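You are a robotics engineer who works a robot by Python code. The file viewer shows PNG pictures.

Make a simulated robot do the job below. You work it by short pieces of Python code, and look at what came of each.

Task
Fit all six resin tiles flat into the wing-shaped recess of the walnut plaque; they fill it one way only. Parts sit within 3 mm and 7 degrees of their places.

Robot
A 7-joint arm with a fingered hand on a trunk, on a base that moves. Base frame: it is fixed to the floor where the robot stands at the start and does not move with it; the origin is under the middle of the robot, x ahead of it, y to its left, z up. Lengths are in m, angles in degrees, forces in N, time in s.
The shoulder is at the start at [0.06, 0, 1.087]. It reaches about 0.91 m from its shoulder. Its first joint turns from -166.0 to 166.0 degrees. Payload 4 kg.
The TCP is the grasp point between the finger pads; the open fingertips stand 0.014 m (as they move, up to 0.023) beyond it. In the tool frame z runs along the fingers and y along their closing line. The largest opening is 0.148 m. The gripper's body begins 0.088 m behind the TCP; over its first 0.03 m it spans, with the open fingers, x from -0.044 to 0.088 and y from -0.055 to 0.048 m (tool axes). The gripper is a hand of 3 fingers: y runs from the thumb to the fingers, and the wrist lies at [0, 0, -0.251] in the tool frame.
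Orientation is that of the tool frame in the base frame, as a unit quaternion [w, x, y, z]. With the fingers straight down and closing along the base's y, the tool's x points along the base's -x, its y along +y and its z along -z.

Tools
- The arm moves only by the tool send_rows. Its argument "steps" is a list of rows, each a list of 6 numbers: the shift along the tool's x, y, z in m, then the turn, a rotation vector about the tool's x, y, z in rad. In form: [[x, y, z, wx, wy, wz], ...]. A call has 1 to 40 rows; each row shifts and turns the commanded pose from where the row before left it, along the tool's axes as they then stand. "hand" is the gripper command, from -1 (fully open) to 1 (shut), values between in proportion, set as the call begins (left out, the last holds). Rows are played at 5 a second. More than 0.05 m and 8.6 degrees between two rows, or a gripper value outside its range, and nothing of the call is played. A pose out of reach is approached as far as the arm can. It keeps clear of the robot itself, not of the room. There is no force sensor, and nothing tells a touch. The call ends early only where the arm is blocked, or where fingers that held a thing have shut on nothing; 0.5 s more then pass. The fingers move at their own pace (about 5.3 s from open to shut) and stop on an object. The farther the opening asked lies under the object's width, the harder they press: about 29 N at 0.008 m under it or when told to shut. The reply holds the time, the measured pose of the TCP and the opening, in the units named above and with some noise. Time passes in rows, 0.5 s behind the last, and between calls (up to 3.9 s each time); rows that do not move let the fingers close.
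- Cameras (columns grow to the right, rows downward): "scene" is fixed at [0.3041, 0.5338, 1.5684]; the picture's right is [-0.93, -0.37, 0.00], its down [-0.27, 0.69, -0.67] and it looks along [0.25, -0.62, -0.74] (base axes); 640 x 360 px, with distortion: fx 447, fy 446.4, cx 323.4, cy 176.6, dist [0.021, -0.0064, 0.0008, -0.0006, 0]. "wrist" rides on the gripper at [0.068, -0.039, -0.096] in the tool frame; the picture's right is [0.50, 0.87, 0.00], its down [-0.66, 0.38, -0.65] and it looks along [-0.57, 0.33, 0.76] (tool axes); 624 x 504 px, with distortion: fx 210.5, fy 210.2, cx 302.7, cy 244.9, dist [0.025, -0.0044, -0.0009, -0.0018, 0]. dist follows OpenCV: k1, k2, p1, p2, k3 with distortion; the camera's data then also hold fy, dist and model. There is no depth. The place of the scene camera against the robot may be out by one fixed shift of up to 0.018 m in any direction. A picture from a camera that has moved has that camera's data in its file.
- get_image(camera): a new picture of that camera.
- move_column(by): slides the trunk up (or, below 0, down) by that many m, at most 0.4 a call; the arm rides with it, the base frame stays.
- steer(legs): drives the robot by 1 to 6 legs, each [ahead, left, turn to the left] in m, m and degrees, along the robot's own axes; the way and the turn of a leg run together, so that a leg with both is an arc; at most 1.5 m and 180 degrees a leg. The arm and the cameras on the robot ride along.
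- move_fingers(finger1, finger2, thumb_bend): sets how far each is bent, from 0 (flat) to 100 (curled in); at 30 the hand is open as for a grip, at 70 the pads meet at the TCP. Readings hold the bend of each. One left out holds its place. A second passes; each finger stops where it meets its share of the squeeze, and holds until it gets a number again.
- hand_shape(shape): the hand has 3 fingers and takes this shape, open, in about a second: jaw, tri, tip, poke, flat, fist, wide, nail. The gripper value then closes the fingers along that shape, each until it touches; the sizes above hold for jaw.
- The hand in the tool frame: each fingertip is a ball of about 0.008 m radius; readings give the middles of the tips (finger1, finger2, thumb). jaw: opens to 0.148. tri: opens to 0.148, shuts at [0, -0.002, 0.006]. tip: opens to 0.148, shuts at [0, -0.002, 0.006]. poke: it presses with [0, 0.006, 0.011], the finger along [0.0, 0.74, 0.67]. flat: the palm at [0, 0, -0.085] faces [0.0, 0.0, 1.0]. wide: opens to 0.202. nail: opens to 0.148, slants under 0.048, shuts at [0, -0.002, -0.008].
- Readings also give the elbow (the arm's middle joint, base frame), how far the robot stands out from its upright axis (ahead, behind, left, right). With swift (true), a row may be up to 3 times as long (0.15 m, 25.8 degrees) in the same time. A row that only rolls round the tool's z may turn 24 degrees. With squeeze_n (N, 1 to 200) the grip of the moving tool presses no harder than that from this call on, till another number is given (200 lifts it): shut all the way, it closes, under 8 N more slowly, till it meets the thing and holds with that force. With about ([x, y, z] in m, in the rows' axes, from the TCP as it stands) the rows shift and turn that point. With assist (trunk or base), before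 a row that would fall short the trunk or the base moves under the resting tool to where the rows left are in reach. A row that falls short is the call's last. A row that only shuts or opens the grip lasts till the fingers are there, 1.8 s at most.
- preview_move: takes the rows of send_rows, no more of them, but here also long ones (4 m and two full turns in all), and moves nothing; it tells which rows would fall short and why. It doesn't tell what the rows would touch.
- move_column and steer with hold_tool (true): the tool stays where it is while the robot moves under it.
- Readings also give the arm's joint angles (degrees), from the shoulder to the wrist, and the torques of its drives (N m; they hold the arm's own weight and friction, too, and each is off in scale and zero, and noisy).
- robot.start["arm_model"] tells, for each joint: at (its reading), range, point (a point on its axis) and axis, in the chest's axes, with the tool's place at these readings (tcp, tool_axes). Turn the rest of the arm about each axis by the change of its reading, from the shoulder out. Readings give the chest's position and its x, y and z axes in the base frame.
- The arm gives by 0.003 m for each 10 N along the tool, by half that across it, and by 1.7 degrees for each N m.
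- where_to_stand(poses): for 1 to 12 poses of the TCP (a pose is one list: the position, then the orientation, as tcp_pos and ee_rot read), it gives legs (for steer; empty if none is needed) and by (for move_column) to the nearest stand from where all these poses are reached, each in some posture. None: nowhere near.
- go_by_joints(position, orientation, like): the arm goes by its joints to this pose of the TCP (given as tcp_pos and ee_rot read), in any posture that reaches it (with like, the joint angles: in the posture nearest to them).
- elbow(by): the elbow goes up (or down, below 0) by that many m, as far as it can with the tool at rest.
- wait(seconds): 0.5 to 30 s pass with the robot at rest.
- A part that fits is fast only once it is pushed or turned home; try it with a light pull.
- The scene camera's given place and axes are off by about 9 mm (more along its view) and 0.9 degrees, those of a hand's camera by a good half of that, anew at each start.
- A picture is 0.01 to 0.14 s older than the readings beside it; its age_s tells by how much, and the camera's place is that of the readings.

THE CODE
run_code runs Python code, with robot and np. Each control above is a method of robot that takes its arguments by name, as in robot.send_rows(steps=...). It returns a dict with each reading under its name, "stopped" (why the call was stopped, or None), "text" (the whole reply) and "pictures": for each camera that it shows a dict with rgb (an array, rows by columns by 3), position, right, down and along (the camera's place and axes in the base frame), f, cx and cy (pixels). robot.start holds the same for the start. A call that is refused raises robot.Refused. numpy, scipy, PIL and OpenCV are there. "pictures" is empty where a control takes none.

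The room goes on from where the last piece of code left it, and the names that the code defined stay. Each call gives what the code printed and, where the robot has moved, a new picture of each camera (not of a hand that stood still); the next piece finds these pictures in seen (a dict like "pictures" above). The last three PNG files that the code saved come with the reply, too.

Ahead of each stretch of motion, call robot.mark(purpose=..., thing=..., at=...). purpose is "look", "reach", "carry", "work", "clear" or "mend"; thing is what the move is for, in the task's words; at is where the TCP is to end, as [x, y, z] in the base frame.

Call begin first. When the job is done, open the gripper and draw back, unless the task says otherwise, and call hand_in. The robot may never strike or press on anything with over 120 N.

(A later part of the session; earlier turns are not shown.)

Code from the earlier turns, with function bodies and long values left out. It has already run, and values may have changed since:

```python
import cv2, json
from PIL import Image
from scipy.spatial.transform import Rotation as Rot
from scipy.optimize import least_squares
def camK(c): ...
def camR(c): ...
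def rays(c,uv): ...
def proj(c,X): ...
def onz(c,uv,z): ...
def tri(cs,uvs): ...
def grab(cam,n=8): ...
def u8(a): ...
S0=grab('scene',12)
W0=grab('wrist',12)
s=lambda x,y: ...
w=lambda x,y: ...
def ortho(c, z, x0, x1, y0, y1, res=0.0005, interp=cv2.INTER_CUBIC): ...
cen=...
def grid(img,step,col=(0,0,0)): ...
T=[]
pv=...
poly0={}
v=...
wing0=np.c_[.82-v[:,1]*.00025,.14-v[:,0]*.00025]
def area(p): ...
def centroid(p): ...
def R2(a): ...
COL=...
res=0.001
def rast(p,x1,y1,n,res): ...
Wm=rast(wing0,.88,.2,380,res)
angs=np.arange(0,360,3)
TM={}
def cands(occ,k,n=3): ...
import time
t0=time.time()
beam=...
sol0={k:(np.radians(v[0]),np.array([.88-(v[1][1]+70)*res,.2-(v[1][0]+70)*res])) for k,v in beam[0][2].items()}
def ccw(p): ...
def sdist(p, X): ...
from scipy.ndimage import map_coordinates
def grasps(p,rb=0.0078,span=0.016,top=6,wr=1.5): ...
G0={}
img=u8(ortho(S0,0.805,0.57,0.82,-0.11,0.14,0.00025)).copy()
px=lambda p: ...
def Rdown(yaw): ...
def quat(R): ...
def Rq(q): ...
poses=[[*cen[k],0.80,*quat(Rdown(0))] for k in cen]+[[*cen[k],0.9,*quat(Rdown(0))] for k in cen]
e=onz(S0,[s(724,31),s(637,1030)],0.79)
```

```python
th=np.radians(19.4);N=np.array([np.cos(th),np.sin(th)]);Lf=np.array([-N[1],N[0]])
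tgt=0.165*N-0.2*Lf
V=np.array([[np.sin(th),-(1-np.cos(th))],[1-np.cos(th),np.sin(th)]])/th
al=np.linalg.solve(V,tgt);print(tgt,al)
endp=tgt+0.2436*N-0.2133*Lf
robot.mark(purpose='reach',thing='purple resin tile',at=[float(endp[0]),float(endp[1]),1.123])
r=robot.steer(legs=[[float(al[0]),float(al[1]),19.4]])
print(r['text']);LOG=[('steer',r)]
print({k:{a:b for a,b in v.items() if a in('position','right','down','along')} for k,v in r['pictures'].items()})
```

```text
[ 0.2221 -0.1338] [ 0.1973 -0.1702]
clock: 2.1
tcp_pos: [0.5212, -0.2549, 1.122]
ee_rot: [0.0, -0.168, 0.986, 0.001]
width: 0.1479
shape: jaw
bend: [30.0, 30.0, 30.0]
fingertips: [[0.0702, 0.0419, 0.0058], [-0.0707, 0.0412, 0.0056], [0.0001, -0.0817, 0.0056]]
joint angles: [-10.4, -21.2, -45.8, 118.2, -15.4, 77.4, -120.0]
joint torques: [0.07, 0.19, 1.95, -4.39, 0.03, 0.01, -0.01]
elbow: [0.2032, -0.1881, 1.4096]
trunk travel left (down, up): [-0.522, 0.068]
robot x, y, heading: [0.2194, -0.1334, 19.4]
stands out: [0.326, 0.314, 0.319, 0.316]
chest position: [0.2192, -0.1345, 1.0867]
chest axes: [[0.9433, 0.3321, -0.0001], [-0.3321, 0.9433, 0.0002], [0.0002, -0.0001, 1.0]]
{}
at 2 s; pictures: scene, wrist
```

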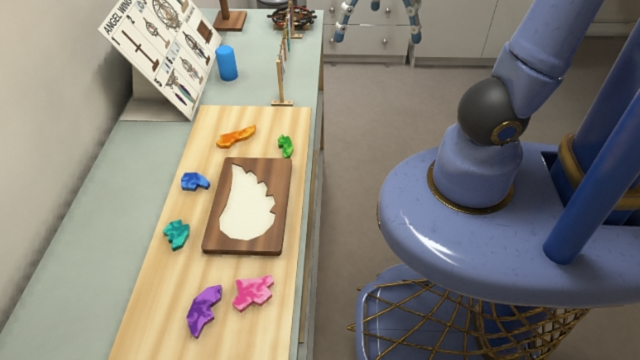

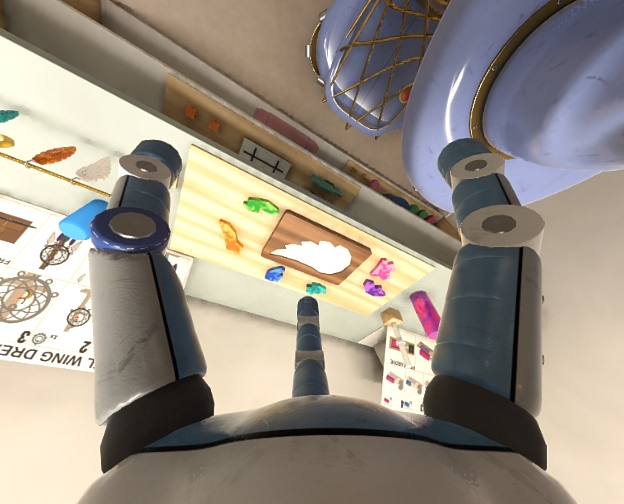

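```python
CMD={'p':np.array([0.5205,-0.2546,1.1228]),'R':Rdown(19.4)}
VIEWS=[]
def snap(name,r,n=8):
    v=dict(name=name,w=grab('wrist',n),s=grab('scene',3),r={k:x for k,x in r.items() if k!='pictures'},p=CMD['p'].copy(),R=CMD['R'].copy())
    VIEWS.append(v);return v
snap('steered',r)
def rows_for(poses):
    p,R=CMD['p'],CMD['R'];rows=[]
    for q,Q in poses:
        rows.append([float(x) for x in (*(R.T@(q-p)),*Rot.from_matrix(R.T@Q).as_rotvec())]);p,R=q,Q
    return rows
def yaw_of(R): return np.degrees(np.arctan2(-R[1,0]-R[0,1],-R[0,0]+R[1,1]))
CMD['yaw']=19.4;CMD['tilt']=np.zeros(3)
def Rfull(yaw,tilt): return Rdown(yaw)@Rot.from_rotvec(tilt).as_matrix()
def prof(n):
    t=(np.arange(n)+.5)/n;v=np.minimum(1,np.minimum(t,1-t)/min(.5,2.5/n));return np.cumsum(v)/v.sum()
def line(p,yaw=None,tilt=None,vmax=0.04,wmax=8.0,ctrl=None):
    p=np.array(p,float);yaw=CMD['yaw'] if yaw is None else yaw;tilt=CMD['tilt'] if tilt is None else np.array(tilt)
    B=[CMD['p']]+[np.array(c,float) for c in (ctrl or [])]+[p]
    from math import comb
    m=len(B)-1;ts=np.linspace(0,1,400);C=sum(comb(m,i)*((1-ts)**(m-i)*ts**i)[:,None]*B[i] for i in range(m+1))
    L=np.r_[0,np.cumsum(np.linalg.norm(np.diff(C,axis=0),axis=1)+1e-12)]
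    for n in range(1,41):
        s_=prof(n);d=np.diff(np.r_[0,s_]).max()
        if d*L[-1]<=vmax and d*abs(yaw-CMD['yaw'])<=wmax:break
    return [(np.array([np.interp(u*L[-1],L,C[:,i]) for i in range(3)]),CMD['yaw']+u*(yaw-CMD['yaw']),CMD['tilt']+u*(tilt-CMD['tilt'])) for u in s_]
def play(path,preview=False,**kw):
    rows=rows_for([(p,Rfull(y,t)) for p,y,t in path])
    if preview: return robot.preview_move(steps=rows)['text']
    r=robot.send_rows(steps=rows,**kw);p,y,t=path[-1]
    CMD.update(p=p.copy(),yaw=y,tilt=np.array(t),R=Rfull(y,t));LOG.append((dict(CMD),{k:x for k,x in r.items() if k!='pictures'}))
    e=Rot.from_matrix(Rq(r['ee_rot'])@CMD['R'].T).as_rotvec()
    print(len(rows),'rows; stopped',r['stopped'],'| cmd',p,round(y,2),'| err mm',((np.array(r['tcp_pos'])-p)*1e3).round(1),'deg',np.degrees(e).round(2))
    for k in('width','bend','fingertips','joint angles','joint torques','chest position'):print('  ',k,r.get(k))
    return r
path=line([0.75,-0.115,0.915],-10,ctrl=[[0.72,-0.2,1.0]])
print(play(path,preview=True))
robot.mark(purpose='reach',thing='purple resin tile',at=[0.654,0.272,0.83])
r=play(path)
v=snap('in1',r)
Image.fromarray(u8(v['w']['rgb'])).resize((1248,1008),Image.BICUBIC).save('a.png')
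```

```text
every row is in reach
fingertips at the last pose, as now bent (base frame): [[0.687, -0.062, 0.909], [0.827, -0.087, 0.909], [0.735, -0.196, 0.909]]
12 rows; stopped None | cmd [ 0.75  -0.115  0.915] -10.0 | err mm [ 2.5 -0.4 -0.3] deg [-0.09  0.24 -0.21]
   width 0.1479
   bend [30.0, 30.0, 30.0]
   fingertips [[0.0702, 0.0419, 0.0058], [-0.0707, 0.0412, 0.0056], [0.0001, -0.0817, 0.0056]]
   joint angles [-11.3, 39.4, -42.3, 99.3, 31.7, 54.0, -104.3]
   joint torques [0.27, -18.4, -3.47, -3.29, 0.0, -0.05, -0.02]
   chest position [0.2201, -0.1339, 1.0869]
at 5 s; pictures: scene, wrist, a.png
```

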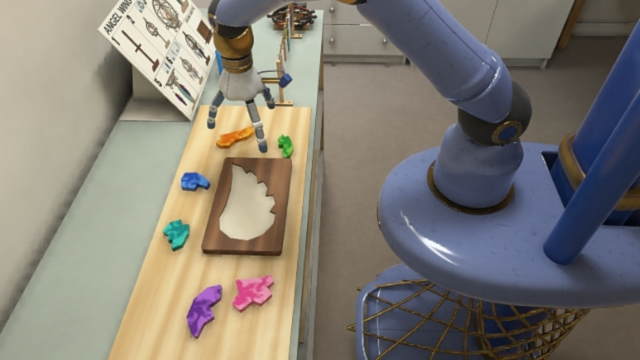

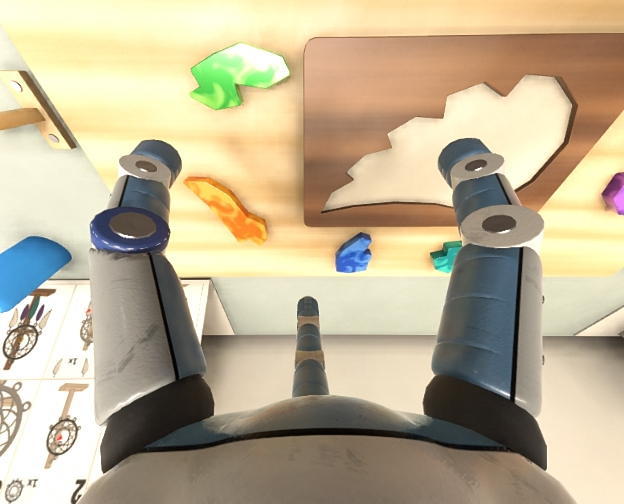

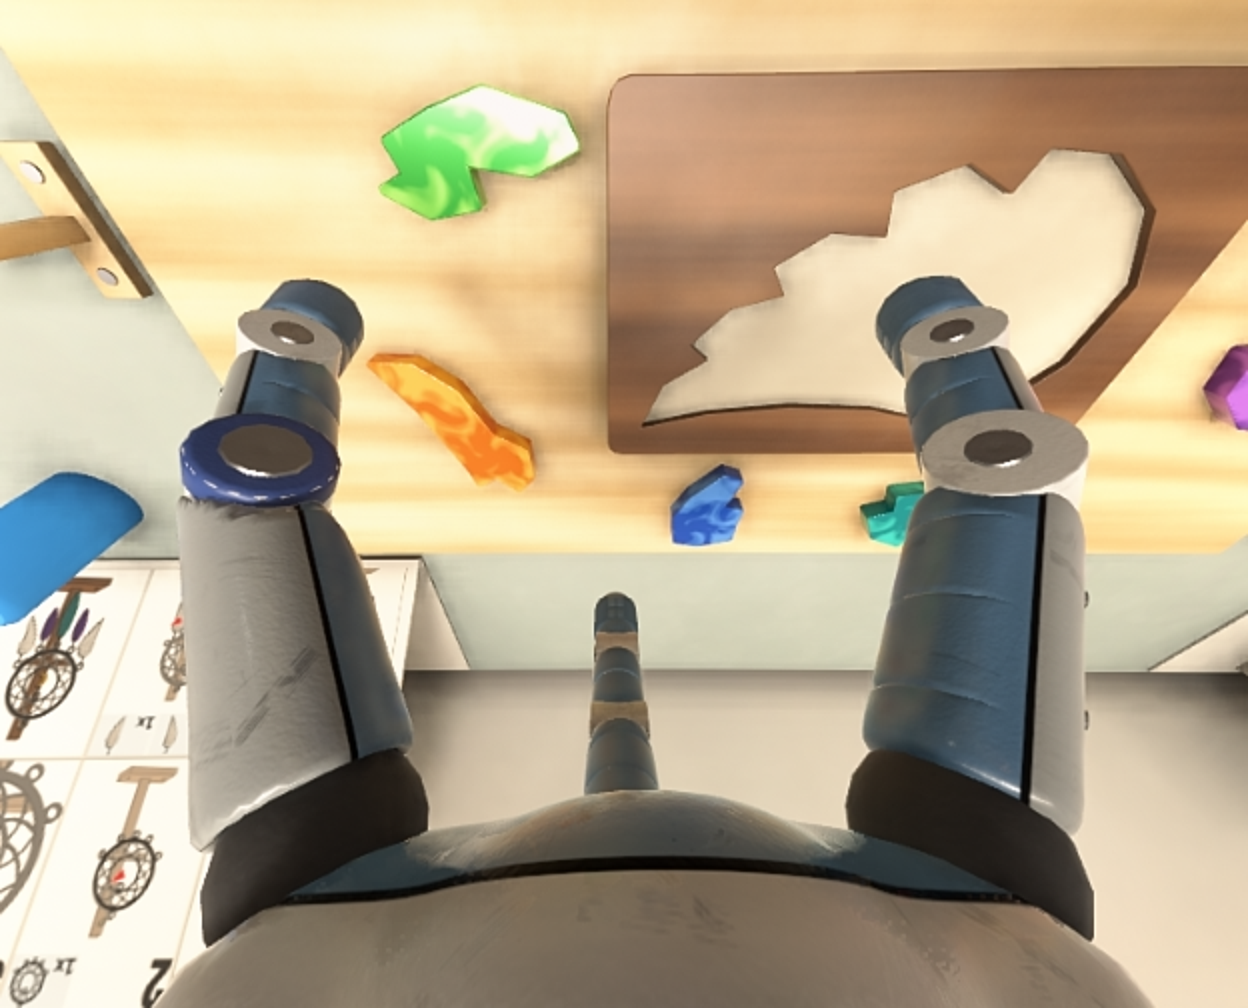

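```python
r=play(line([0.75,0.05,0.885],-36))
v=snap('in2',r)
Image.fromarray(u8(v['w']['rgb'])).resize((1248,1008),Image.BICUBIC).save('a.png')
```

```text
7 rows; stopped None | cmd [0.75  0.05  0.885] -36.0 | err mm [-2.6  1.8 -1. ] deg [-0.15  0.29 -0.11]
   width 0.1479
   bend [30.0, 30.0, 30.0]
   fingertips [[0.0702, 0.0419, 0.0058], [-0.0707, 0.0412, 0.0056], [0.0001, -0.0817, 0.0056]]
   joint angles [-30.6, 47.5, -44.9, 94.1, 39.0, 55.5, -62.8]
   joint torques [-0.09, -20.33, -4.45, -3.33, 0.0, 0.02, 0.01]
   chest position [0.2191, -0.1332, 1.0865]
at 7 s; pictures: scene, wrist, a.png
```

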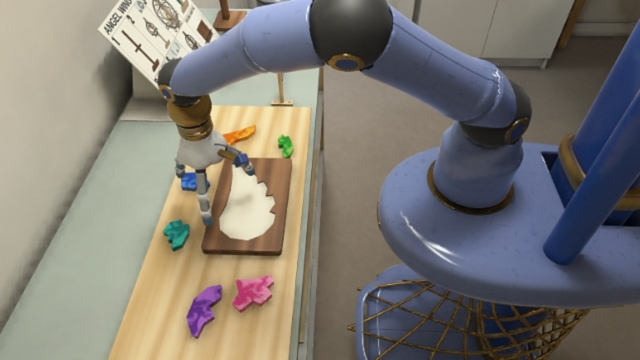

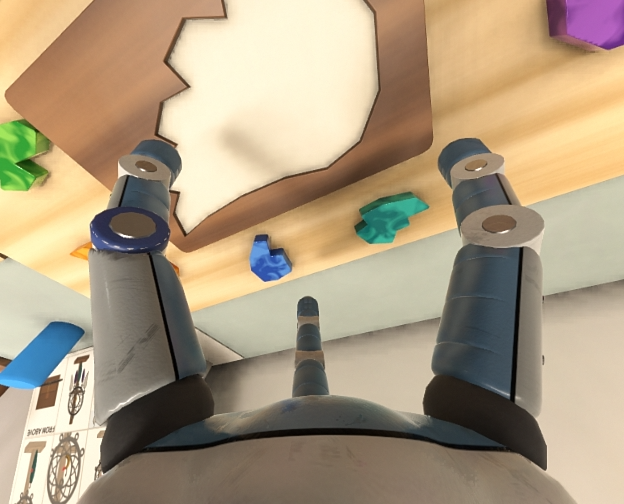

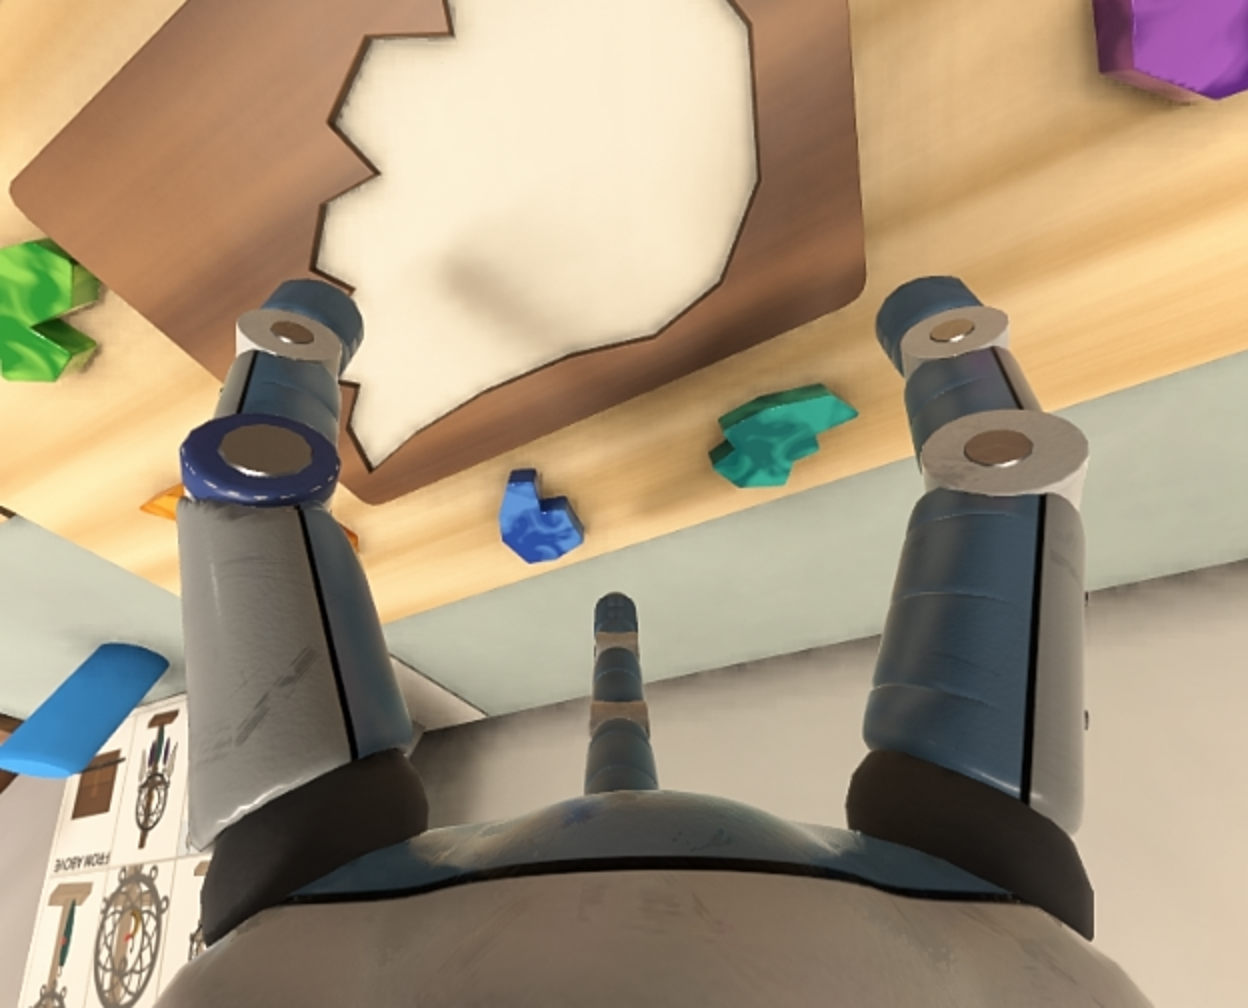

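```python
r=play(line([0.668,0.245,0.865],-70),hand=-0.55)
v=snap('in3',r)
Image.fromarray(u8(v['w']['rgb'])).resize((1248,1008),Image.BICUBIC).save('a.png')
AM=robot.start['arm_model']
def fk(q):
    p=np.array(AM['tcp']);R=np.array(AM['tool_axes']).T
    for i in range(6,-1,-1):
        ax=np.array(AM['axis'][i]);Q=Rot.from_rotvec(ax/np.linalg.norm(ax)*np.radians(q[i]-AM['at'][i])).as_matrix();o=np.array(AM['point'][i])
        p=o+Q@(p-o);R=Q@R
    C=Rot.from_euler('z',19.4,degrees=True).as_matrix()
    return C@p+np.array([0.2195,-0.1338,1.0868]),C@R
for v in VIEWS:
    p,R=fk(v['r']['joint angles']);c=v['w'];Rr=Rq(v['r']['ee_rot'])
    print(v['name'],'fk-cmd',((p-v['p'])*1e3).round(1),np.degrees(Rot.from_matrix(R@v['R'].T).as_rotvec()).round(2),'read-cmd',((v['r']['tcp_pos']-v['p'])*1e3).round(1),'cam in fk',(R.T@(c['position']-p)*1e3).round(1),'cam in read',(Rr.T@(c['position']-v['r']['tcp_pos'])*1e3).round(1),np.degrees(Rot.from_matrix(R.T@camR(c)).as_rotvec()).round(2),np.degrees(Rot.from_matrix(Rr.T@camR(c)).as_rotvec()).round(2))
print(r['text']);print(r['pictures'].keys(), [x['position'] for x in r['pictures'].values()],v['w']['position'])
```

```text
8 rows; stopped None | cmd [0.668 0.245 0.865] -70.0 | err mm [-0.1  2.4  0.7] deg [ 0.    0.   -0.21]
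   width 0.1113
   bend [39.0, 39.0, 41.0]
   fingertips [[0.0563, 0.0318, 0.0053], [-0.0555, 0.032, 0.0059], [-0.0007, -0.0644, 0.005]]
   joint angles [-54.1, 56.5, -50.1, 85.5, 47.2, 60.6, -7.6]
   joint torques [0.6, -21.71, -5.2, -2.9, 0.08, -0.01, 0.0]
   chest position [0.2185, -0.1337, 1.0882]
steered fk-cmd [-0.4  0.6  0.3] [0.   0.02 0.05] read-cmd [ 0.7 -0.3 -0.8] cam in fk [ 67.1 -40.7 -97.3] cam in read [ 67.7 -39.4 -98.5] [-36.99 -21.28  57.44] [-36.89 -21.25  57.31]
in1 fk-cmd [ 2.5  0.7 -0.9] [-0.13  0.09 -0.1 ] read-cmd [ 2.5 -0.4 -0.3] cam in fk [ 66.7 -41.2 -97.5] cam in read [ 67.1 -40.2 -96.8] [-37.05 -21.29  57.4 ] [-37.14 -21.38  57.25]
in2 fk-cmd [-2.3  1.4 -1.2] [-0.19  0.23  0.05] read-cmd [-2.6  1.8 -1. ] cam in fk [ 66.  -39.7 -98.1] cam in read [ 65.5 -40.  -97.7] [-37.01 -21.33  57.45] [-37.07 -21.34  57.28]
in3 fk-cmd [0.3 3.  0.7] [-0.   -0.06 -0.21] read-cmd [-0.1  2.4  0.7] cam in fk [ 65.4 -40.1 -97.2] cam in read [ 65.9 -39.5 -97.1] [-37.   -21.31  57.28] [-37.06 -21.3   57.29]
clock: 8.7
tcp_pos: [0.6679, 0.2474, 0.8657]
ee_rot: [0.0, 0.575, 0.818, 0.0]
width: 0.1113
shape: jaw
bend: [39.0, 39.0, 41.0]
fingertips: [[0.0563, 0.0318, 0.0053], [-0.0555, 0.032, 0.0059], [-0.0007, -0.0644, 0.005]]
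joint angles: [-54.1, 56.5, -50.1, 85.5, 47.2, 60.6, -7.6]
joint torques: [0.6, -21.71, -5.2, -2.9, 0.08, -0.01, 0.0]
elbow: [0.3874, 0.1593, 1.2579]
joints allow a turn about the tool's z of: [190.0, -230.0]
trunk travel left (down, up): [-0.522, 0.068]
robot x, y, heading: [0.2189, -0.1332, 19.4]
stands out: [0.6, 0.314, 0.32, 0.317]
chest position: [0.2185, -0.1337, 1.0882]
chest axes: [[0.9434, 0.3317, 0.0], [-0.3317, 0.9434, -0.0001], [-0.0001, 0.0001, 1.0]]
dict_keys([]) [] [0.6084 0.296  0.9628]
at 9 s; pictures: scene, wrist, a.png
```

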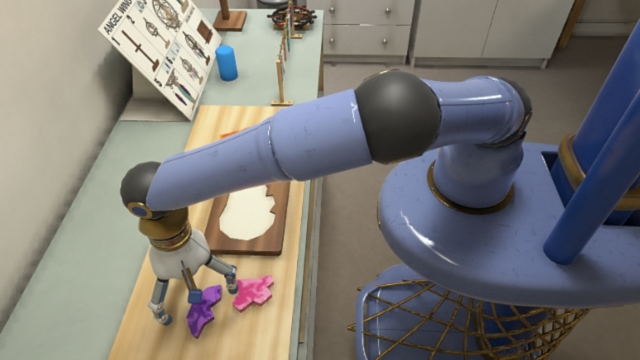

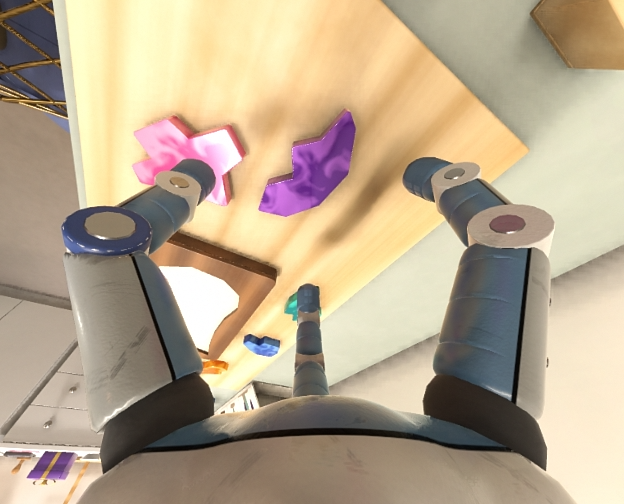

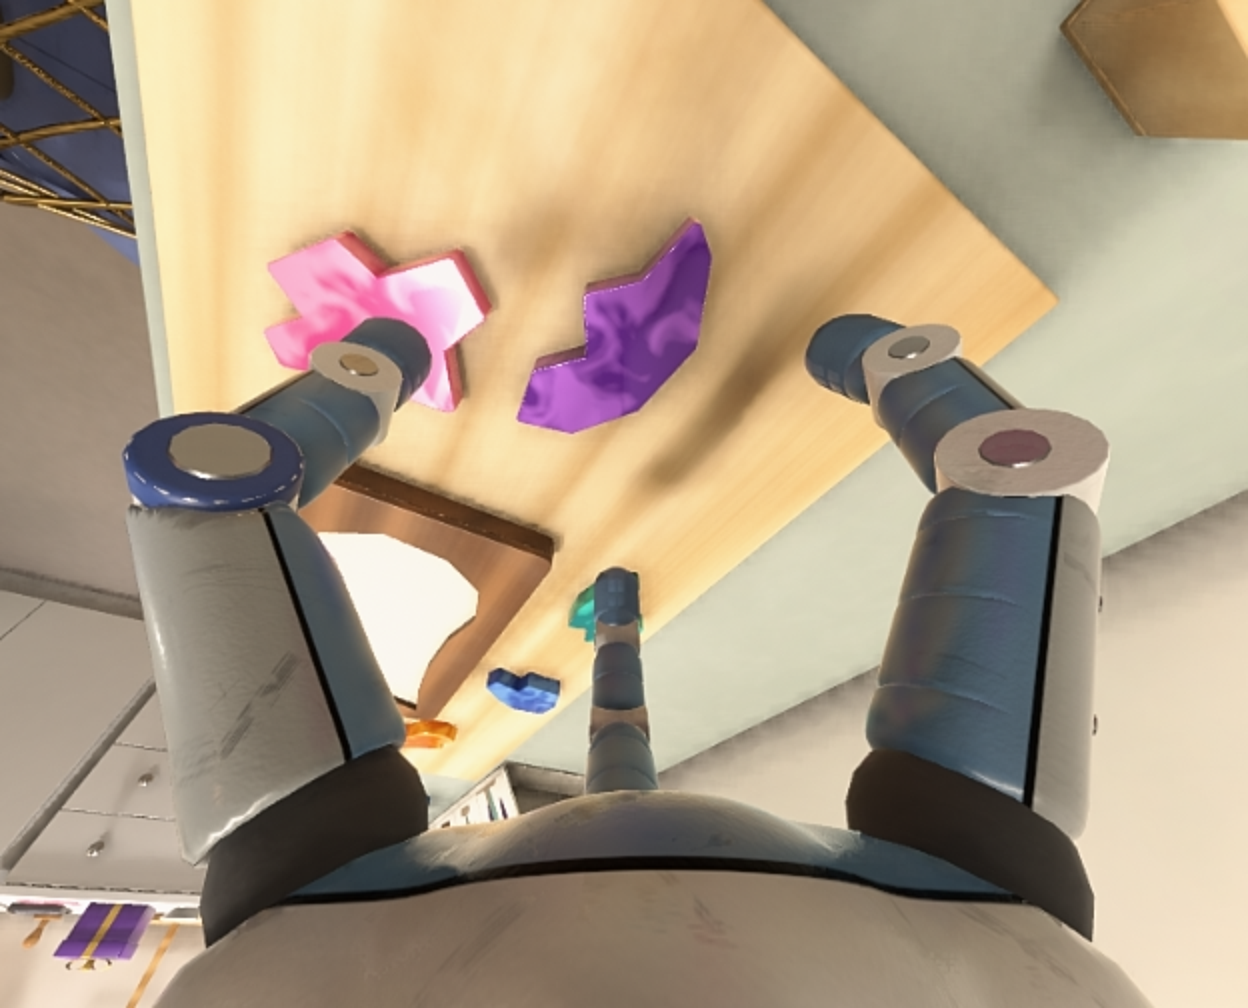

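```python
print(v['w']['position'],v['w']['along'],v['w']['psd'],v['w']['sd'])
print(seen['wrist']['position'],seen['wrist']['along'])
g=robot.get_image(camera='wrist');print({k:x for k,x in g.items() if k!='pictures'},g['pictures']['wrist']['position'],g['pictures']['wrist']['along'])
w2=grab('wrist',8)
a=cv2.cvtColor(u8(v['w']['rgb']),cv2.COLOR_RGB2GRAY);b=cv2.cvtColor(u8(w2['rgb']),cv2.COLOR_RGB2GRAY)
pts=np.array([[347,110],[260,208],[528,150],[275,278],[244,155],[213,175],[405,180],[308,286]],np.float32)
q,st,_=cv2.calcOpticalFlowPyrLK(a,b,pts,None);print(q-pts)
print([x['w']['psd'] for x in VIEWS])
Image.fromarray(u8(w2['rgb'][90:240,120:380])).resize((1300,750),Image.BICUBIC).save('a.png')
print(robot.preview_move(steps=[[0,0,0,0,0,0]]))
```

```text
[0.6084 0.296  0.9628] [ 0.5009 -0.4214 -0.756 ] [0. 0. 0.] 6.1887975
[0.6084 0.296  0.9628] [ 0.5009 -0.4214 -0.756 ]
{'stopped': None, 'text': 'taken', 'taken': ''} [0.6084 0.296  0.9628] [ 0.5009 -0.4214 -0.756 ]
[[-0.0049 -0.2388]
 [-0.0805  0.0794]
 [ 0.2086  0.4811]
 [ 0.0426  0.0419]
 [-0.0082  0.0398]
 [ 0.0231 -0.0344]
 [-0.023   0.1059]
 [-0.0021 -0.0473]]
[array([0., 0., 0.]), array([0., 0., 0.]), array([0., 0., 0.]), array([0., 0., 0.])]
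{'stopped': None, 'text': 'every row is in reach\nfingertips at the last pose, as now bent (base frame): [[0.678, 0.309, 0.859], [0.717, 0.204, 0.859], [0.606, 0.223, 0.86]]', 'every row is in reach': '', 'fingertips at the last pose, as now bent (base frame)': [[0.678, 0.309, 0.859], [0.717, 0.204, 0.859], [0.606, 0.223, 0.86]], 'pictures': {}}
at 9 s; pictures: scene, wrist, a.png
```

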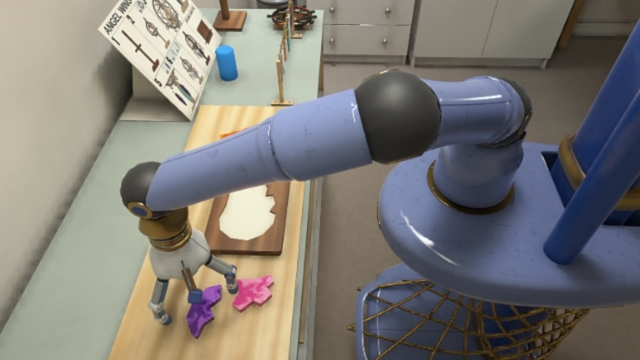

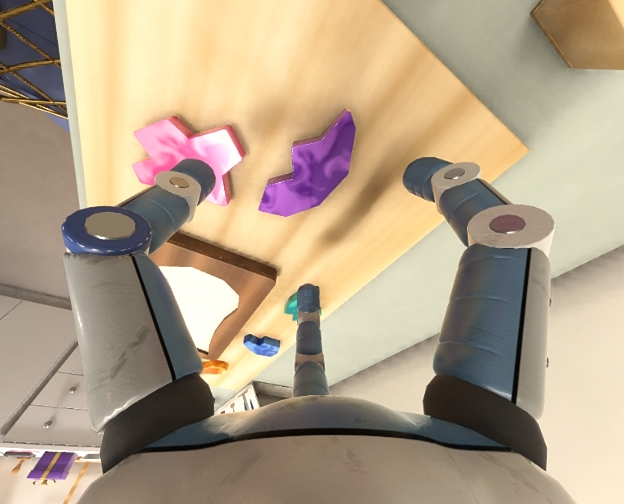

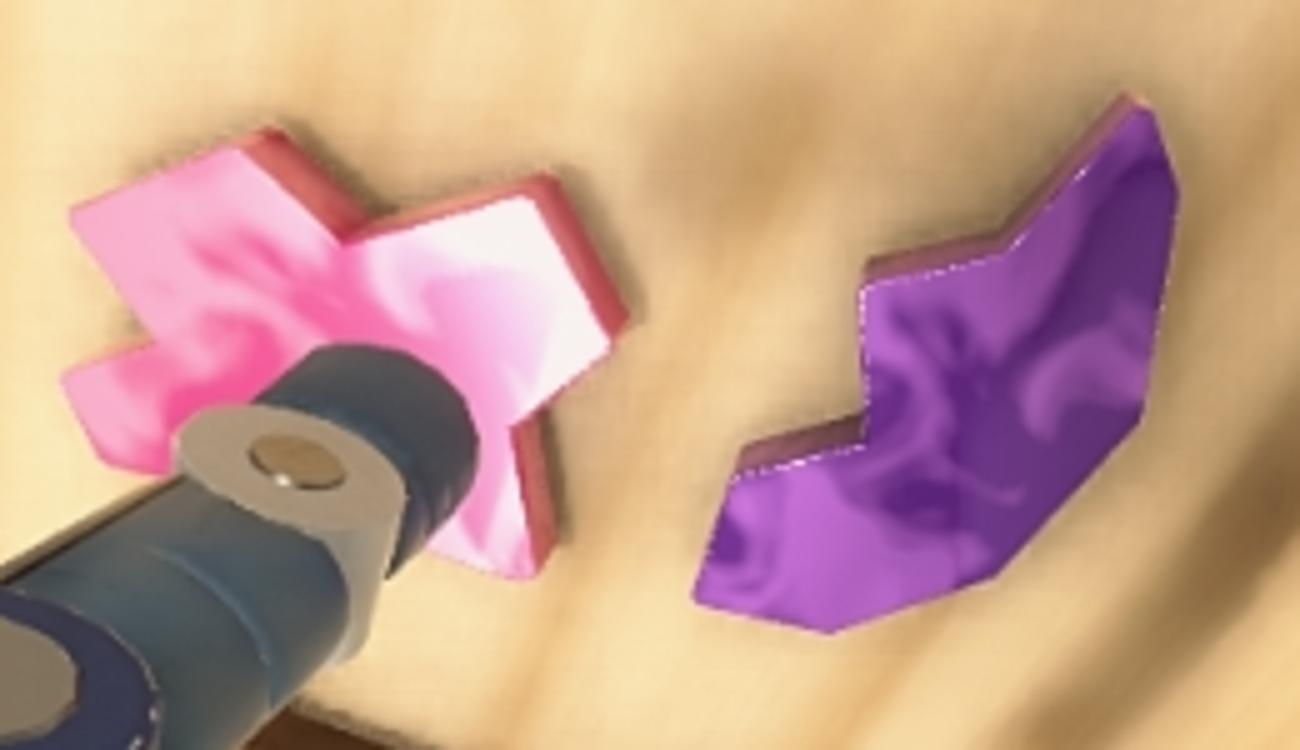

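```python
VIEWS.insert(0,dict(name='start',w=W0,s=S0,r={k:x for k,x in robot.start.items() if k!='pictures'},p=np.array([0.2436,-0.2133,1.1232]),R=Rdown(0)))
VN=lambda n:[v for v in VIEWS if v['name']==n][-1]
def toolpose(v):
    p,R=fk(v['r']['joint angles']) if v['name']!='start' else (v['p'],v['R'])
    return (p+np.array(v['r']['tcp_pos']))/2,Rot.from_matrix([R,R,Rq(v['r']['ee_rot'])]).mean().as_matrix()
for v in VIEWS: v['tp'],v['tR']=toolpose(v)
Xp0=np.mean([v['tR'].T@(v['w']['position']-v['tp']) for v in VIEWS],0);XR0=Rot.from_matrix([v['tR'].T@camR(v['w']) for v in VIEWS]).mean().as_matrix()
print(Xp0,XR0.T)
for v in VIEWS: print(v['name'],((v['w']['position']-v['tp']-v['tR']@np.array([.068,-.039,-.096]))*1e3).round(1))
def mkcam(c,p,R):
    d=dict(c);d['position']=p;d['right'],d['down'],d['along']=R.T;return d
h=lambda x,y:((x+.5)/2-.5,(y+.5)/2-.5)
obs=[]
for i,uv in {4:(642,425),5:(661,387),6:(706,359),7:(692,345),8:(724,312),9:(781,294),10:(775,267),11:(831,233),12:(886,236),13:(893,192),14:(970,164),15:(1015,190),16:(1052,149),17:(1118,153),18:(1156,210),19:(1140,283),20:(1068,364)}.items(): obs.append(('in1',('w',i),h(*uv)))
for i,uv in {4:(371,472),5:(346,428),6:(355,386),10:(309,270),11:(320,205),12:(374,173),13:(327,122),14:(364,35),15:(447,32),19:(752,22),20:(761,181),21:(723,283),0:(657,337),1:(570,357)}.items(): obs.append(('in2',('w',i),h(*uv)))
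for i,uv in {19:(392,534),20:(442,553),21:(477,590),0:(474,620),4:(415,710)}.items(): obs.append(('in3',('w',i),h(*uv)))
for i in [0,4,5,6,7,8,9,10,11,12,13,14,15,16,17,18,19,20,21]: obs.append(('S',('w',i),proj(S0,[*wing0[i],.805])[0]))
for i,uv in {0:(698,222),2:(698,347),3:(638,410),4:(573,433),5:(517,420),6:(534,371),7:(585,358),8:(585,295),9:(641,281)}.items():
    obs.append(('in3',('purple',i),h(*uv)));obs.append(('S',('purple',i),proj(S0,[*poly0['purple'][i],.797])[0]))
keys=sorted({o[1] for o in obs});P0=np.array([(wing0 if k=='w' else poly0[k])[i] for k,i in keys])
nm=['in1','in2','in3'];rv=lambda w:Rot.from_rotvec(w).as_matrix()
def cams_of(x):
    C={'S':mkcam(S0,S0['position']+x[6:9],rv(x[9:12])@camR(S0))}
    for j,n in enumerate(nm):
        v=VN(n);d=x[14+6*j:20+6*j];R=rv(d[3:])@v['tR'];C[n]=mkcam(v['w'],v['tp']+d[:3]+R@(Xp0+x[:3]),R@rv(x[3:6])@XR0)
    return C
def fres(x):
    C=cams_of(x);Pp=P0+x[32:].reshape(-1,2);o=[]
    for n in C:
        ob=[q for q in obs if q[0]==n];X=[[*Pp[keys.index(q[1])],.805+x[12] if q[1][0]=='w' else .8+x[13]] for q in ob]
        o.append(((proj(C[n],X)-np.array([q[2] for q in ob]))/.5).ravel())
    return np.r_[np.concatenate(o),x[:3]/.004,x[3:6]/.008,x[6:9]/.01,x[9:12]/.015,x[14:32]/np.tile([.0005]*3+[.001]*3,3)]
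sl=least_squares(fres,np.zeros(32+P0.size),x_scale=.001,loss='soft_l1');x=sl.x
print('he',x[:3]*1e3,np.degrees(x[3:6]),'scene',x[6:9]*1e3,np.degrees(x[9:12]),'z',.805+x[12],.8+x[13]);print(x[14:32].reshape(3,6)*1e3,np.sqrt(np.mean(sl.fun**2)))
C1=cams_of(x);x1=x.copy();wing1=wing0.copy()
for (k,i),d in zip(keys,x[32:].reshape(-1,2)):
    if k=='w':wing1[i]+=d
for i in(2,3): wing1[i]=onz(C1['S'],proj(S0,[*wing0[i],.805]),.805+x[12])[0,:2]
zt=.8+x[13]
poly1={k:onz(C1['S'],proj(S0,np.c_[p,np.full(len(p),.797)]),zt)[:,:2] for k,p in poly0.items()}
cen1={k:centroid(p).round(3) for k,p in poly1.items()};print(cen1)
T=[]
for k,n in zip(cen1,['in3','in3','in2','in2','in1','in1']):
    X,Y=cen1[k];im=u8(ortho(C1[n],zt,X-.0625,X+.0625,Y-.0625,Y+.0625,0.00025))[:500,:500].copy()
    for q in poly1[k]: cv2.circle(im,(int((Y+.0625-q[1])/.00025),int((X+.0625-q[0])/.00025)),2,(0,0,0),-1)
    T.append(im)
Image.fromarray(np.vstack([np.hstack(T[:3]),np.hstack(T[3:])])).save('a.png')
```

```text
[ 0.0667 -0.0403 -0.0974] [[ 0.5001  0.866  -0.0008]
 [-0.6551  0.3777 -0.6543]
 [-0.5663  0.3278  0.7562]]
start [ 0.5 -2.1  1. ]
steered [ 0.9 -0.8  1.9]
in1 [ 0.8 -1.8  1.2]
in2 [ 1.4 -1.9  1.9]
in3 [ 0.1 -2.5  1.2]
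he [-0.6389 -3.1691 -0.8611] [0.2686 0.0466 0.0563] scene [ 10.215  -20.3564  -6.1483] [-0.0822 -0.1771  0.7424] z 0.8067991969705895 0.798823181034563
[[-0.1647  0.161  -0.0176  0.0628 -0.0021 -0.4944]
 [ 0.3386 -0.4024  0.2858 -0.2605 -0.1849  0.6664]
 [-0.1479  0.1962 -0.2414  0.2971  0.1194 -0.1136]] 1.2684183673243645
{'purple': array([0.662, 0.251]), 'pink': array([0.595, 0.188]), 'teal': array([0.802, 0.128]), 'blue': array([ 0.852, -0.008]), 'orange': array([ 0.839, -0.175]), 'green': array([ 0.707, -0.193])}
at 9 s; pictures: a.png
```

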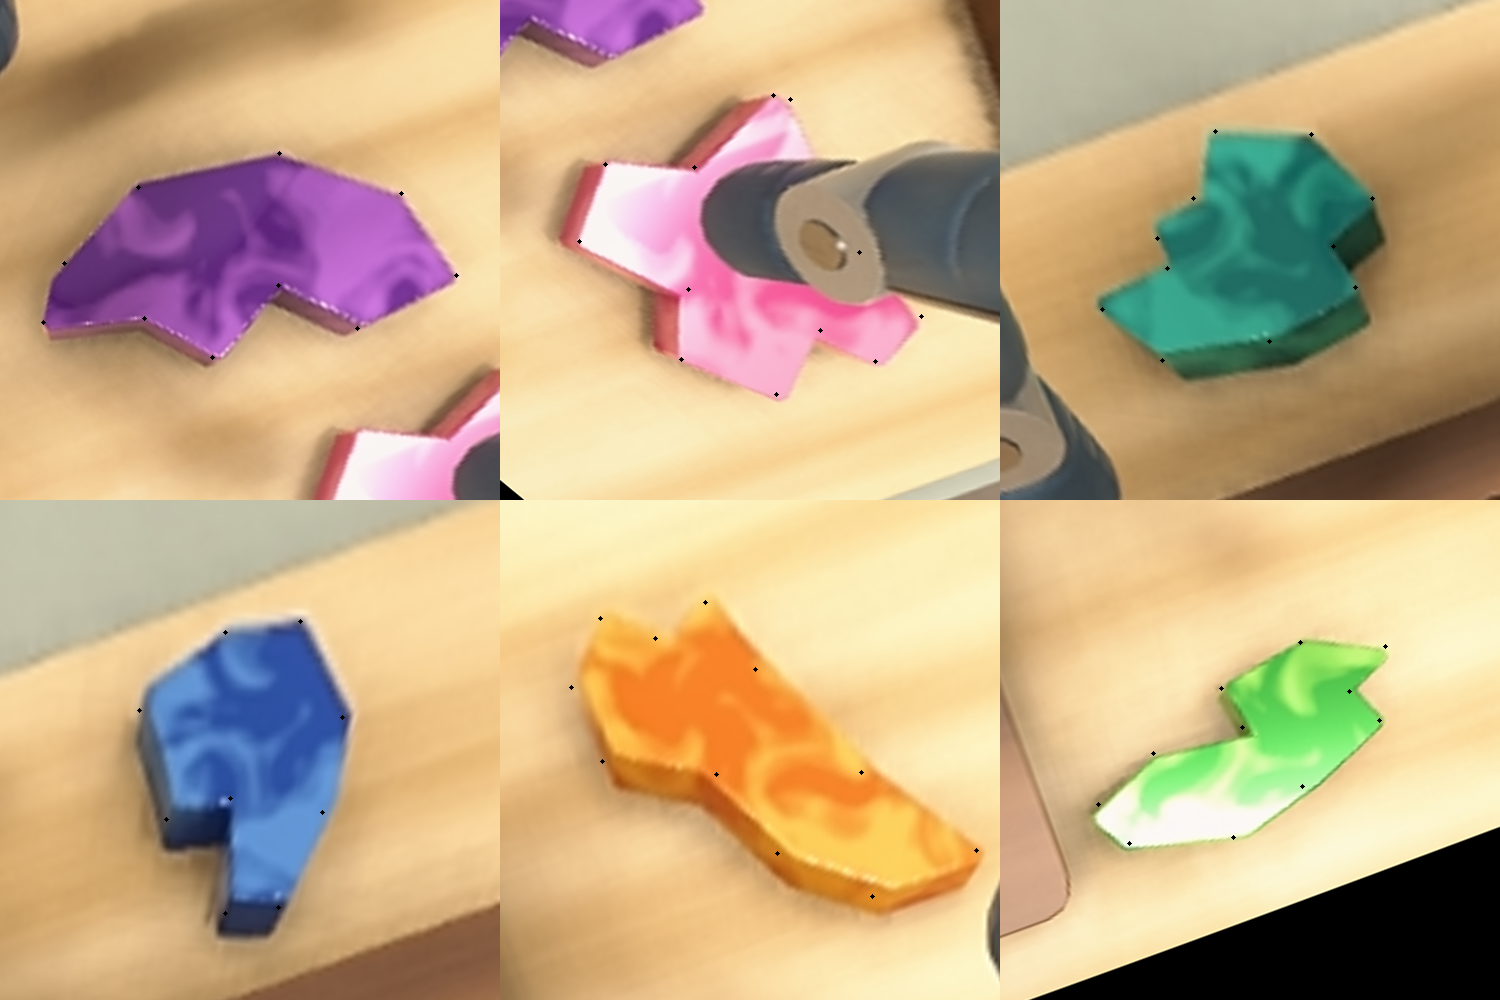

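```python
pv={'purple':[(45,323),(52,278),(137,189),(280,153),(400,196),(458,279),(362,325),(282,283),(222,357),(147,317)],
'pink':[(605,163),(698,168),(775,97),(790,102),(858,245),(918,320),(882,365),(815,338),(783,402),(680,358),(680,295),(580,240)],
'teal':[(1210,131),(1308,133),(1373,200),(1330,243),(1356,290),(1270,335),(1162,348),(1098,302),(1172,266),(1155,218),(1202,195)],
'blue':[(228,628),(303,617),(352,712),(333,800),(285,900),(230,902),(235,808),(167,808),(148,692)],
'orange':[(607,612),(665,645),(712,594),(762,665),(860,768),(983,852),(880,883),(793,850),(710,765),(610,755),(580,668)],
'green':[(1302,640),(1389,652),(1355,692),(1385,724),(1312,790),(1250,837),(1127,851),(1093,820),(1155,755),(1252,735),(1225,687)]}
TILES=list(pv);M={}
for k,v_ in pv.items():
    v_=np.array(v_,float)%500;M[k]=ccw(np.c_[cen1[k][0]+.0625-v_[:,1]*.00025,cen1[k][1]+.0625-v_[:,0]*.00025])
M['wing']=ccw(wing1)
M['z']=np.array([0.7888,0.7988,0.8068,0.8028]) # board, tile top, plaque top, recess floor
M['he']=x1[:6].copy();M['S']=x1[6:12].copy()
for v in VIEWS: M['v'+v['name']]=np.zeros(6);v['on']=list(TILES);v['in']=[];v['held']=None
c=np.array([onz(C1['in1'],h(609,74),.8068)[0],onz(C1['in1'],h(607,453),.8068)[0],onz(C1['in2'],h(867,296),.8068)[0]])[:,:2]
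print(np.linalg.norm(c[1]-c[0]),np.linalg.norm(c[2]-c[1]))
M['plq']=np.r_[(c[0]+c[2])/2,np.arctan2(*(c[1]-c[0])[::-1]),np.linalg.norm(c[1]-c[0])/2,np.linalg.norm(c[2]-c[1])/2];print(M['plq'])
def rect(q): return (np.array([[-1,-1],[1,-1],[1,1],[-1,1]])*q[3:5])@R2(q[2]).T+q[:2]
def wcam(v,M):
    d=M['v'+v['name']];R=rv(d[3:])@v['tR'];return mkcam(v['w'],v['tp']+d[:3]+R@(Xp0+M['he'][:3]),R@rv(M['he'][3:])@XR0)
def wtool(v,M):
    d=M['v'+v['name']];return v['tp']+d[:3],rv(d[3:])@v['tR']
def scam(M,s=S0): return mkcam(s,S0['position']+M['S'][:3],rv(M['S'][3:])@camR(S0))
SPH=np.random.default_rng(0).normal(size=(300,3));SPH/=np.linalg.norm(SPH,axis=1,keepdims=True)
def handmask(v):
    c=mkcam(v['w'],Xp0+M['he'][:3],rv(M['he'][3:])@XR0);m=np.zeros((504,624),np.uint8);tips=np.array(v['r']['fingertips'])
    hull=lambda P:cv2.fillConvexPoly(m,cv2.convexHull(np.round(P).astype(np.int32)),1)
    kn=[[(455,215),(500,198),(550,200),(572,225),(565,255),(460,255)],[(290,400),(332,400)],[(175,215),(120,198),(65,203),(45,228),(52,260),(170,260)]]
    for i,t in enumerate(tips):
        P=[proj(c,t+SPH*.0105),kn[i]]
        if i!=1:
            u=np.r_[t[:2]/np.linalg.norm(t[:2]),0];P.append(proj(c,t+u*.004+[0,0,-.02]+SPH*.0115))
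        else: P.append(proj(c,t+[0,0,-.02]+SPH*.0115))
        hull(np.vstack(P))
    hull(np.array([(50,240),(175,240),(220,400),(90,480)]));hull(np.array([(570,240),(450,240),(420,400),(555,480)]));m[385:]=1
    m[:3]=1;m[:,:3]=1;m[:,-3:]=1
    return m
def geom(M,o):
    # returns top and bottom vertices; o=(name,state)
    k,st=o;z=M['z'];up=lambda p,h:np.c_[p,np.full(len(p),h)]
    if k=='wing':return up(M[k],z[2]),up(M[k],z[3])
    if k=='plq':p=rect(M[k]);return up(p,z[2]),up(p,z[0])
    if st=='on':return up(M[k],z[1]),up(M[k],z[0])
    q=M[st];p=M[k]-cen1[k];R=rv([q[3],q[4],0])@rv([0,0,q[5]]) # q: position of the top face's reference point
    return up(p,0)@R.T+q[:3],up(p,z[0]-z[1])@R.T+q[:3]
def silh(c,T,B,shape,grow=0):
    m=np.zeros((shape[0]*2,shape[1]*2),np.uint8)
    if (((np.vstack([T,B])-c['position'])@camR(c))[:,2]<.02).any():return m
    f=lambda X:np.round((np.clip(proj(c,X),-2000,2000)*2+.5)*8).astype(np.int32);a,b=f(T),f(B)
    cv2.fillPoly(m,[a],1,shift=3)
    for i in range(len(a)): cv2.fillPoly(m,[np.array([a[i-1],a[i],b[i],b[i-1]])],1,shift=3)
    return cv2.dilate(m,cv2.getStructuringElement(cv2.MORPH_ELLIPSE,(4*grow+1,)*2)) if grow else m
def measure(c,objs,mask,rng,M,step=2.5,minsep=2.2,only=None):
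    img=c['rgb'].astype(np.float32);H,W=img.shape[:2];out=[];Rc=camR(c)
    G={o:geom(M,o) for o in objs};SI={o:silh(c,*G[o],(H,W),2) for o in objs if o[0]!='wing'}
    for o in objs:
        if only and o not in only:continue
        T,B=G[o];n=len(T);sg=-1 if o[0]=='wing' else 1;rec=[]
        occ=np.zeros((2*H,2*W),np.uint8)
        for o2 in SI:
            if o2==o or (o2[0]=='plq' and (o[0]=='wing' or o[1]!='on')):continue
            if o2[0]!='plq' and G[o2][0][:,2].mean()<T[:,2].mean()+.002:continue
            occ|=SI[o2]
        occb=occ.copy()
        for o2 in SI:
            if o2!=o and o2[0]!='plq' and G[o2][0][:,2].mean()>B[:,2].mean():occb|=SI[o2]
        for i in range(n):
            j=(i+1)%n;e=T[j]-T[i];Ln=np.linalg.norm(e);nr=sg*np.cross(e,T[i]-B[i]);facing=nr@(c['position']-T[i])>0
            for lev in ([0,1] if facing and o[0]!='plq' else [0]):
                A=(T,B)[lev];ts=np.linspace(0,1,200);X=A[i]+ts[:,None]*(A[j]-A[i]);q=(X-c['position'])@Rc
                ok=(q[:,2]>.02)&(np.hypot(q[:,0],q[:,1])<1.95*q[:,2])
                if o[0]=='plq':ok&=(ts*Ln>.012)&((1-ts)*Ln>.012)
                if ok.sum()<3:continue
                ts=ts[ok];uv=proj(c,X[ok]);sL=np.r_[0,np.cumsum(np.linalg.norm(np.diff(uv,axis=0),axis=1))]
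                if sL[-1]<4.5:continue
                st_=step*(3 if o[0]=='plq' else 1)
                ts=np.interp(np.linspace(2,sL[-1]-2,max(1,int((sL[-1]-4)/st_)+1)),sL,ts);X=A[i]+ts[:,None]*(A[j]-A[i])
                uv=proj(c,X);tg=proj(c,X+1e-4*e/Ln)-uv;tg/=np.linalg.norm(tg,axis=1,keepdims=True);nn=np.c_[-tg[:,1],tg[:,0]]
                sep=np.abs(((proj(c,X+(B[i]-T[i])*(1-2*lev))-uv)*nn).sum(1)) if facing else np.full(len(uv),99.)
                ok=(uv[:,0]>3)&(uv[:,0]<W-4)&(uv[:,1]>3)&(uv[:,1]<H-4)&(sep>minsep);iu=np.clip(np.round(uv).astype(int),0,[W-1,H-1])
                ok&=(mask[iu[:,1],iu[:,0]]==0)&((occb if lev else occ)[iu[:,1]*2,iu[:,0]*2]==0)
                if lev==1:
                    d=c['position']-X;d=d/d[:,2:]*(T[i,2]-B[i,2])
                    for fr in(.5,1,1.3): ok&=sg*sdist(T[:,:2],(X+fr*d)[:,:2])[0]>0
                if not ok.any():continue
                ts,uv,tg,nn,sep=ts[ok],uv[ok],tg[ok],nn[ok],sep[ok]
                ss=np.arange(-rng-1.5,rng+1.51,.125);pr=0
                for a in(-1,-.5,0,.5,1):
                    Q=(uv[:,None]+ss[None,:,None]*nn[:,None]+a*tg[:,None]).astype(np.float32);pr=pr+cv2.remap(img,Q[...,0],Q[...,1],cv2.INTER_CUBIC)/5
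                gm=np.linalg.norm(gaussian_filter1d(pr,4,axis=1,order=1,mode='nearest'),axis=2)*8
                lim=np.minimum(rng,sep*.5);pk=(gm>=np.roll(gm,1,1))&(gm>=np.roll(gm,-1,1))&(np.abs(ss)[None]<=lim[:,None])
                sc=gm*pk*np.exp(-.5*(ss/(rng*.9))**2);b=np.clip(sc.argmax(1),1,len(ss)-2);I=np.arange(len(b))
                g0,g1,g2=gm[I,b-1],gm[I,b],gm[I,b+1];off=ss[b]+.125*np.clip(.5*(g0-g2)/(g0-2*g1+g2-1e-9),-1,1)
                for a in np.where(sc[I,b]>9)[0]:
                    wgt=min(1,g1[a]/35)*(.6 if (facing and o[0] not in('wing',)) else 1)
                    rec.append([i,j,lev,ts[a],*(uv[a]+off[a]*nn[a]),*nn[a],wgt,facing])
        if rec:out.append((o,np.array(rec)))
    return out
from scipy.ndimage import gaussian_filter1d
def eres(c,o,rec,M):
    G=np.array(geom(M,o));i,j,l=rec[:,:3].astype(int).T;X=G[l,i]+rec[:,3:4]*(G[l,j]-G[l,i])
    return ((proj(c,X)-rec[:,4:6])*rec[:,6:8]).sum(1)
def objs_of(v): return [('wing',''),('plq','')]+[(k,'on') for k in v['on']]+list(v['in'])+([v['held']] if v['held'] else [])
M['bias']=np.zeros(6)
def bias(M,n,o): return 1e3*M['bias'][(3 if n=='S' else 0)+(0 if o[0]=='wing' else 1 if o[0]=='plq' else 2)]
PRI={'he':(np.zeros(6),np.array([.004]*3+[.008]*3)),'S':(np.zeros(6),np.array([.015]*3+[.015]*3)),'bias':(np.zeros(6),np.full(6,.00003))}
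def BA(names,free,rngs=(3,2,1.5),verbose=True,only=None):
    start={k:M[k].copy() for k in free}
    getc=lambda n,M:scam(M) if n=='S' else wcam(VN(n),M)
    for rng in rngs:
        D=[]
        for n in names:
            if n=='S':ob,mk=objs_of(VIEWS[0]),np.zeros((360,640),np.uint8)
            else:ob,mk=objs_of(VN(n)),handmask(VN(n))
            D+=[(n,o,rec) for o,rec in measure(getc(n,M),ob,mk,rng,M,only=only)]
        def blk(d,c=None):
            n,o,rec=d;return (eres(c or getc(n,M),o,rec,M)+bias(M,n,o))*rec[:,8]/.4
        def dep(k,d):
            n,o,_=d
            return k in('z','bias') or (k=='he' and n!='S') or (k=='S' and n=='S') or k=='v'+n or k in o
        ofs=np.r_[0,np.cumsum([len(d[2]) for d in D])]
        for it in range(3):
            r0=np.concatenate([blk(d) for d in D]);J=[];pr=[];pw=[]
            for k in free:
                fl=M[k].reshape(-1);idx=[a for a,d in enumerate(D) if dep(k,d)]
                mu,sd=PRI.get(k,(np.zeros(6),np.array([.0005]*3+[.0012]*3)) if k[0]=='v' else (start[k].ravel(),np.full(fl.size,.003)))
                pr+=list((fl-mu)/sd);pw+=list(1/sd)
                for a in range(fl.size):
                    fl[a]+=1e-6;col=np.zeros(len(r0));cc={}
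                    for b in idx:
                        n=D[b][0]
                        if n not in cc:cc[n]=getc(n,M)
                        col[ofs[b]:ofs[b+1]]=(blk(D[b],cc[n])-r0[ofs[b]:ofs[b+1]])/1e-6
                    fl[a]-=1e-6;J.append(col)
            J=np.array(J).T;pr=np.array(pr);pw=np.array(pw);dx=np.zeros(len(pw))
            for _ in range(6):
                wt=1/(1+((r0+J@dx)/(rng*.7))**2);Hs=J.T@(J*wt[:,None])+np.diag(pw**2);dx=-np.linalg.solve(Hs,J.T@(wt*r0)+pw*pr)
            a=0
            for k in free: M[k].reshape(-1)[:]+=dx[a:a+M[k].size];a+=M[k].size
            if np.abs(dx).max()<3e-4:break
    sd=np.sqrt(np.diag(np.linalg.inv(Hs)));a=0;SD={}
    for k in free:SD[k]=sd[a:a+M[k].size];a+=M[k].size
    if verbose:
        for n in names: print(n,{d[1][0]:(len(d[2]),round(float(1.48*np.median(np.abs(blk(d)*.4/d[2][:,8]))),2)) for d in D if d[0]==n},'' if n=='S' else (M['v'+n]*1e3).round(1))
    return D,SD
for k in M:M[k]=np.ascontiguousarray(M[k],float)
t0=time.time()
names=['S','steered','in1','in2','in3']
D,SD=BA(names,TILES+['wing','plq','z','he','S','bias']+['v'+n for n in names[1:]],(3,2.5,2,1.5,1.2))
print(time.time()-t0)
for k in('z','he','S','plq','bias'):print(k,(M[k]*1e3).round(2),(SD[k]*1e3).round(2))
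def show(v,fn,box=None,sc=2,D=None,cam=None,extra=()):
    c=cam or wcam(v,M);x0,y0,x1_,y1=box or (0,0,c['rgb'].shape[1],c['rgb'].shape[0])
    im=cv2.resize(u8(c['rgb'][y0:y1,x0:x1_]),None,fx=sc,fy=sc,interpolation=cv2.INTER_CUBIC);f=lambda uv:np.round(((np.clip(uv,-3000,3000)-[x0,y0]+.5)*sc-.5)*8).astype(np.int32)
    dens=lambda T:np.vstack([np.linspace(T[i-1],T[i],8) for i in range(len(T))])
    for o in objs_of(v):
        T,B=geom(M,o)
        if (((T-c['position'])@camR(c))[:,2]>.04).all():cv2.polylines(im,[f(proj(c,dens(T)))],True,(0,255,255) if o[0] in('wing','plq') else (255,255,0) if o[1]!='on' else (0,0,0),1,cv2.LINE_AA,3)
    for T in extra:cv2.polylines(im,[f(proj(c,dens(T)))],True,(255,0,0),1,cv2.LINE_AA,3)
    for n,o,rec in D or []:
        if n==v['name']:
            for q in f(rec[:,4:6]):cv2.circle(im,(int(q[0]),int(q[1])),10,(255,0,0),-1,cv2.LINE_AA,3)
    Image.fromarray(im).save(fn)
show(VN('in1'),'a.png',(150,0,624,300),3,D);show(VN('in2'),'b.png',(0,0,474,300),3,D);show(VN('in3'),'c.png',(100,80,420,390),4,D)
```

```text
0.1596190926391091 0.26145138738488444
[0.6987 0.0003 0.3413 0.0798 0.1307]
S {'wing': (30, 0.11), 'plq': (28, 0.13), 'purple': (48, 0.21), 'pink': (48, 0.23), 'teal': (33, 0.25), 'blue': (30, 0.17), 'orange': (36, 0.24), 'green': (11, 0.26)} 
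steered {'wing': (28, 0.1), 'plq': (27, 0.14), 'purple': (16, 0.18), 'pink': (26, 0.19), 'teal': (13, 0.18), 'blue': (14, 0.19), 'orange': (30, 0.25), 'green': (32, 0.3)} [-0.5 -0.3  0.  -0.2  0.8  0.1]
in1 {'wing': (232, 0.15), 'plq': (71, 0.12), 'purple': (26, 0.13), 'teal': (22, 0.16), 'blue': (51, 0.13), 'orange': (103, 0.15), 'green': (91, 0.19)} [-0.1  0.1 -0.1  1.4  0.3 -1.8]
in2 {'wing': (158, 0.24), 'plq': (76, 0.1), 'purple': (57, 0.31), 'teal': (87, 0.13), 'blue': (59, 0.11), 'green': (58, 0.18)} [ 0.7 -0.2  0.  -1.6 -0.3  0.7]
in3 {'wing': (32, 0.09), 'plq': (25, 0.1), 'purple': (136, 0.17), 'pink': (114, 0.27), 'teal': (13, 0.1), 'blue': (33, 0.09), 'orange': (9, 0.2)} [-0.2 -0.1 -0.  -0.2  0.3  0.9]
3.910611629486084
z [787.88 800.17 807.22 802.31] [1.4 1.4 1.4 1.4]
he [-1.07 -3.19 -0.48  1.28  1.05  2.9 ] [0.49 0.51 1.44 0.95 0.87 1.31]
S [  9.88 -14.66 -15.08  -9.19  -9.5    8.14] [2.04 1.75 2.98 2.11 2.58 1.53]
plq [699.49   0.36 345.4   80.08 130.43] [0.31 0.32 1.27 0.12 0.19]
bias [-0.01 -0.   -0.    0.   -0.   -0.  ] [0.03 0.03 0.03 0.03 0.03 0.03]
at 9 s; pictures: a.png, b.png, c.png
```

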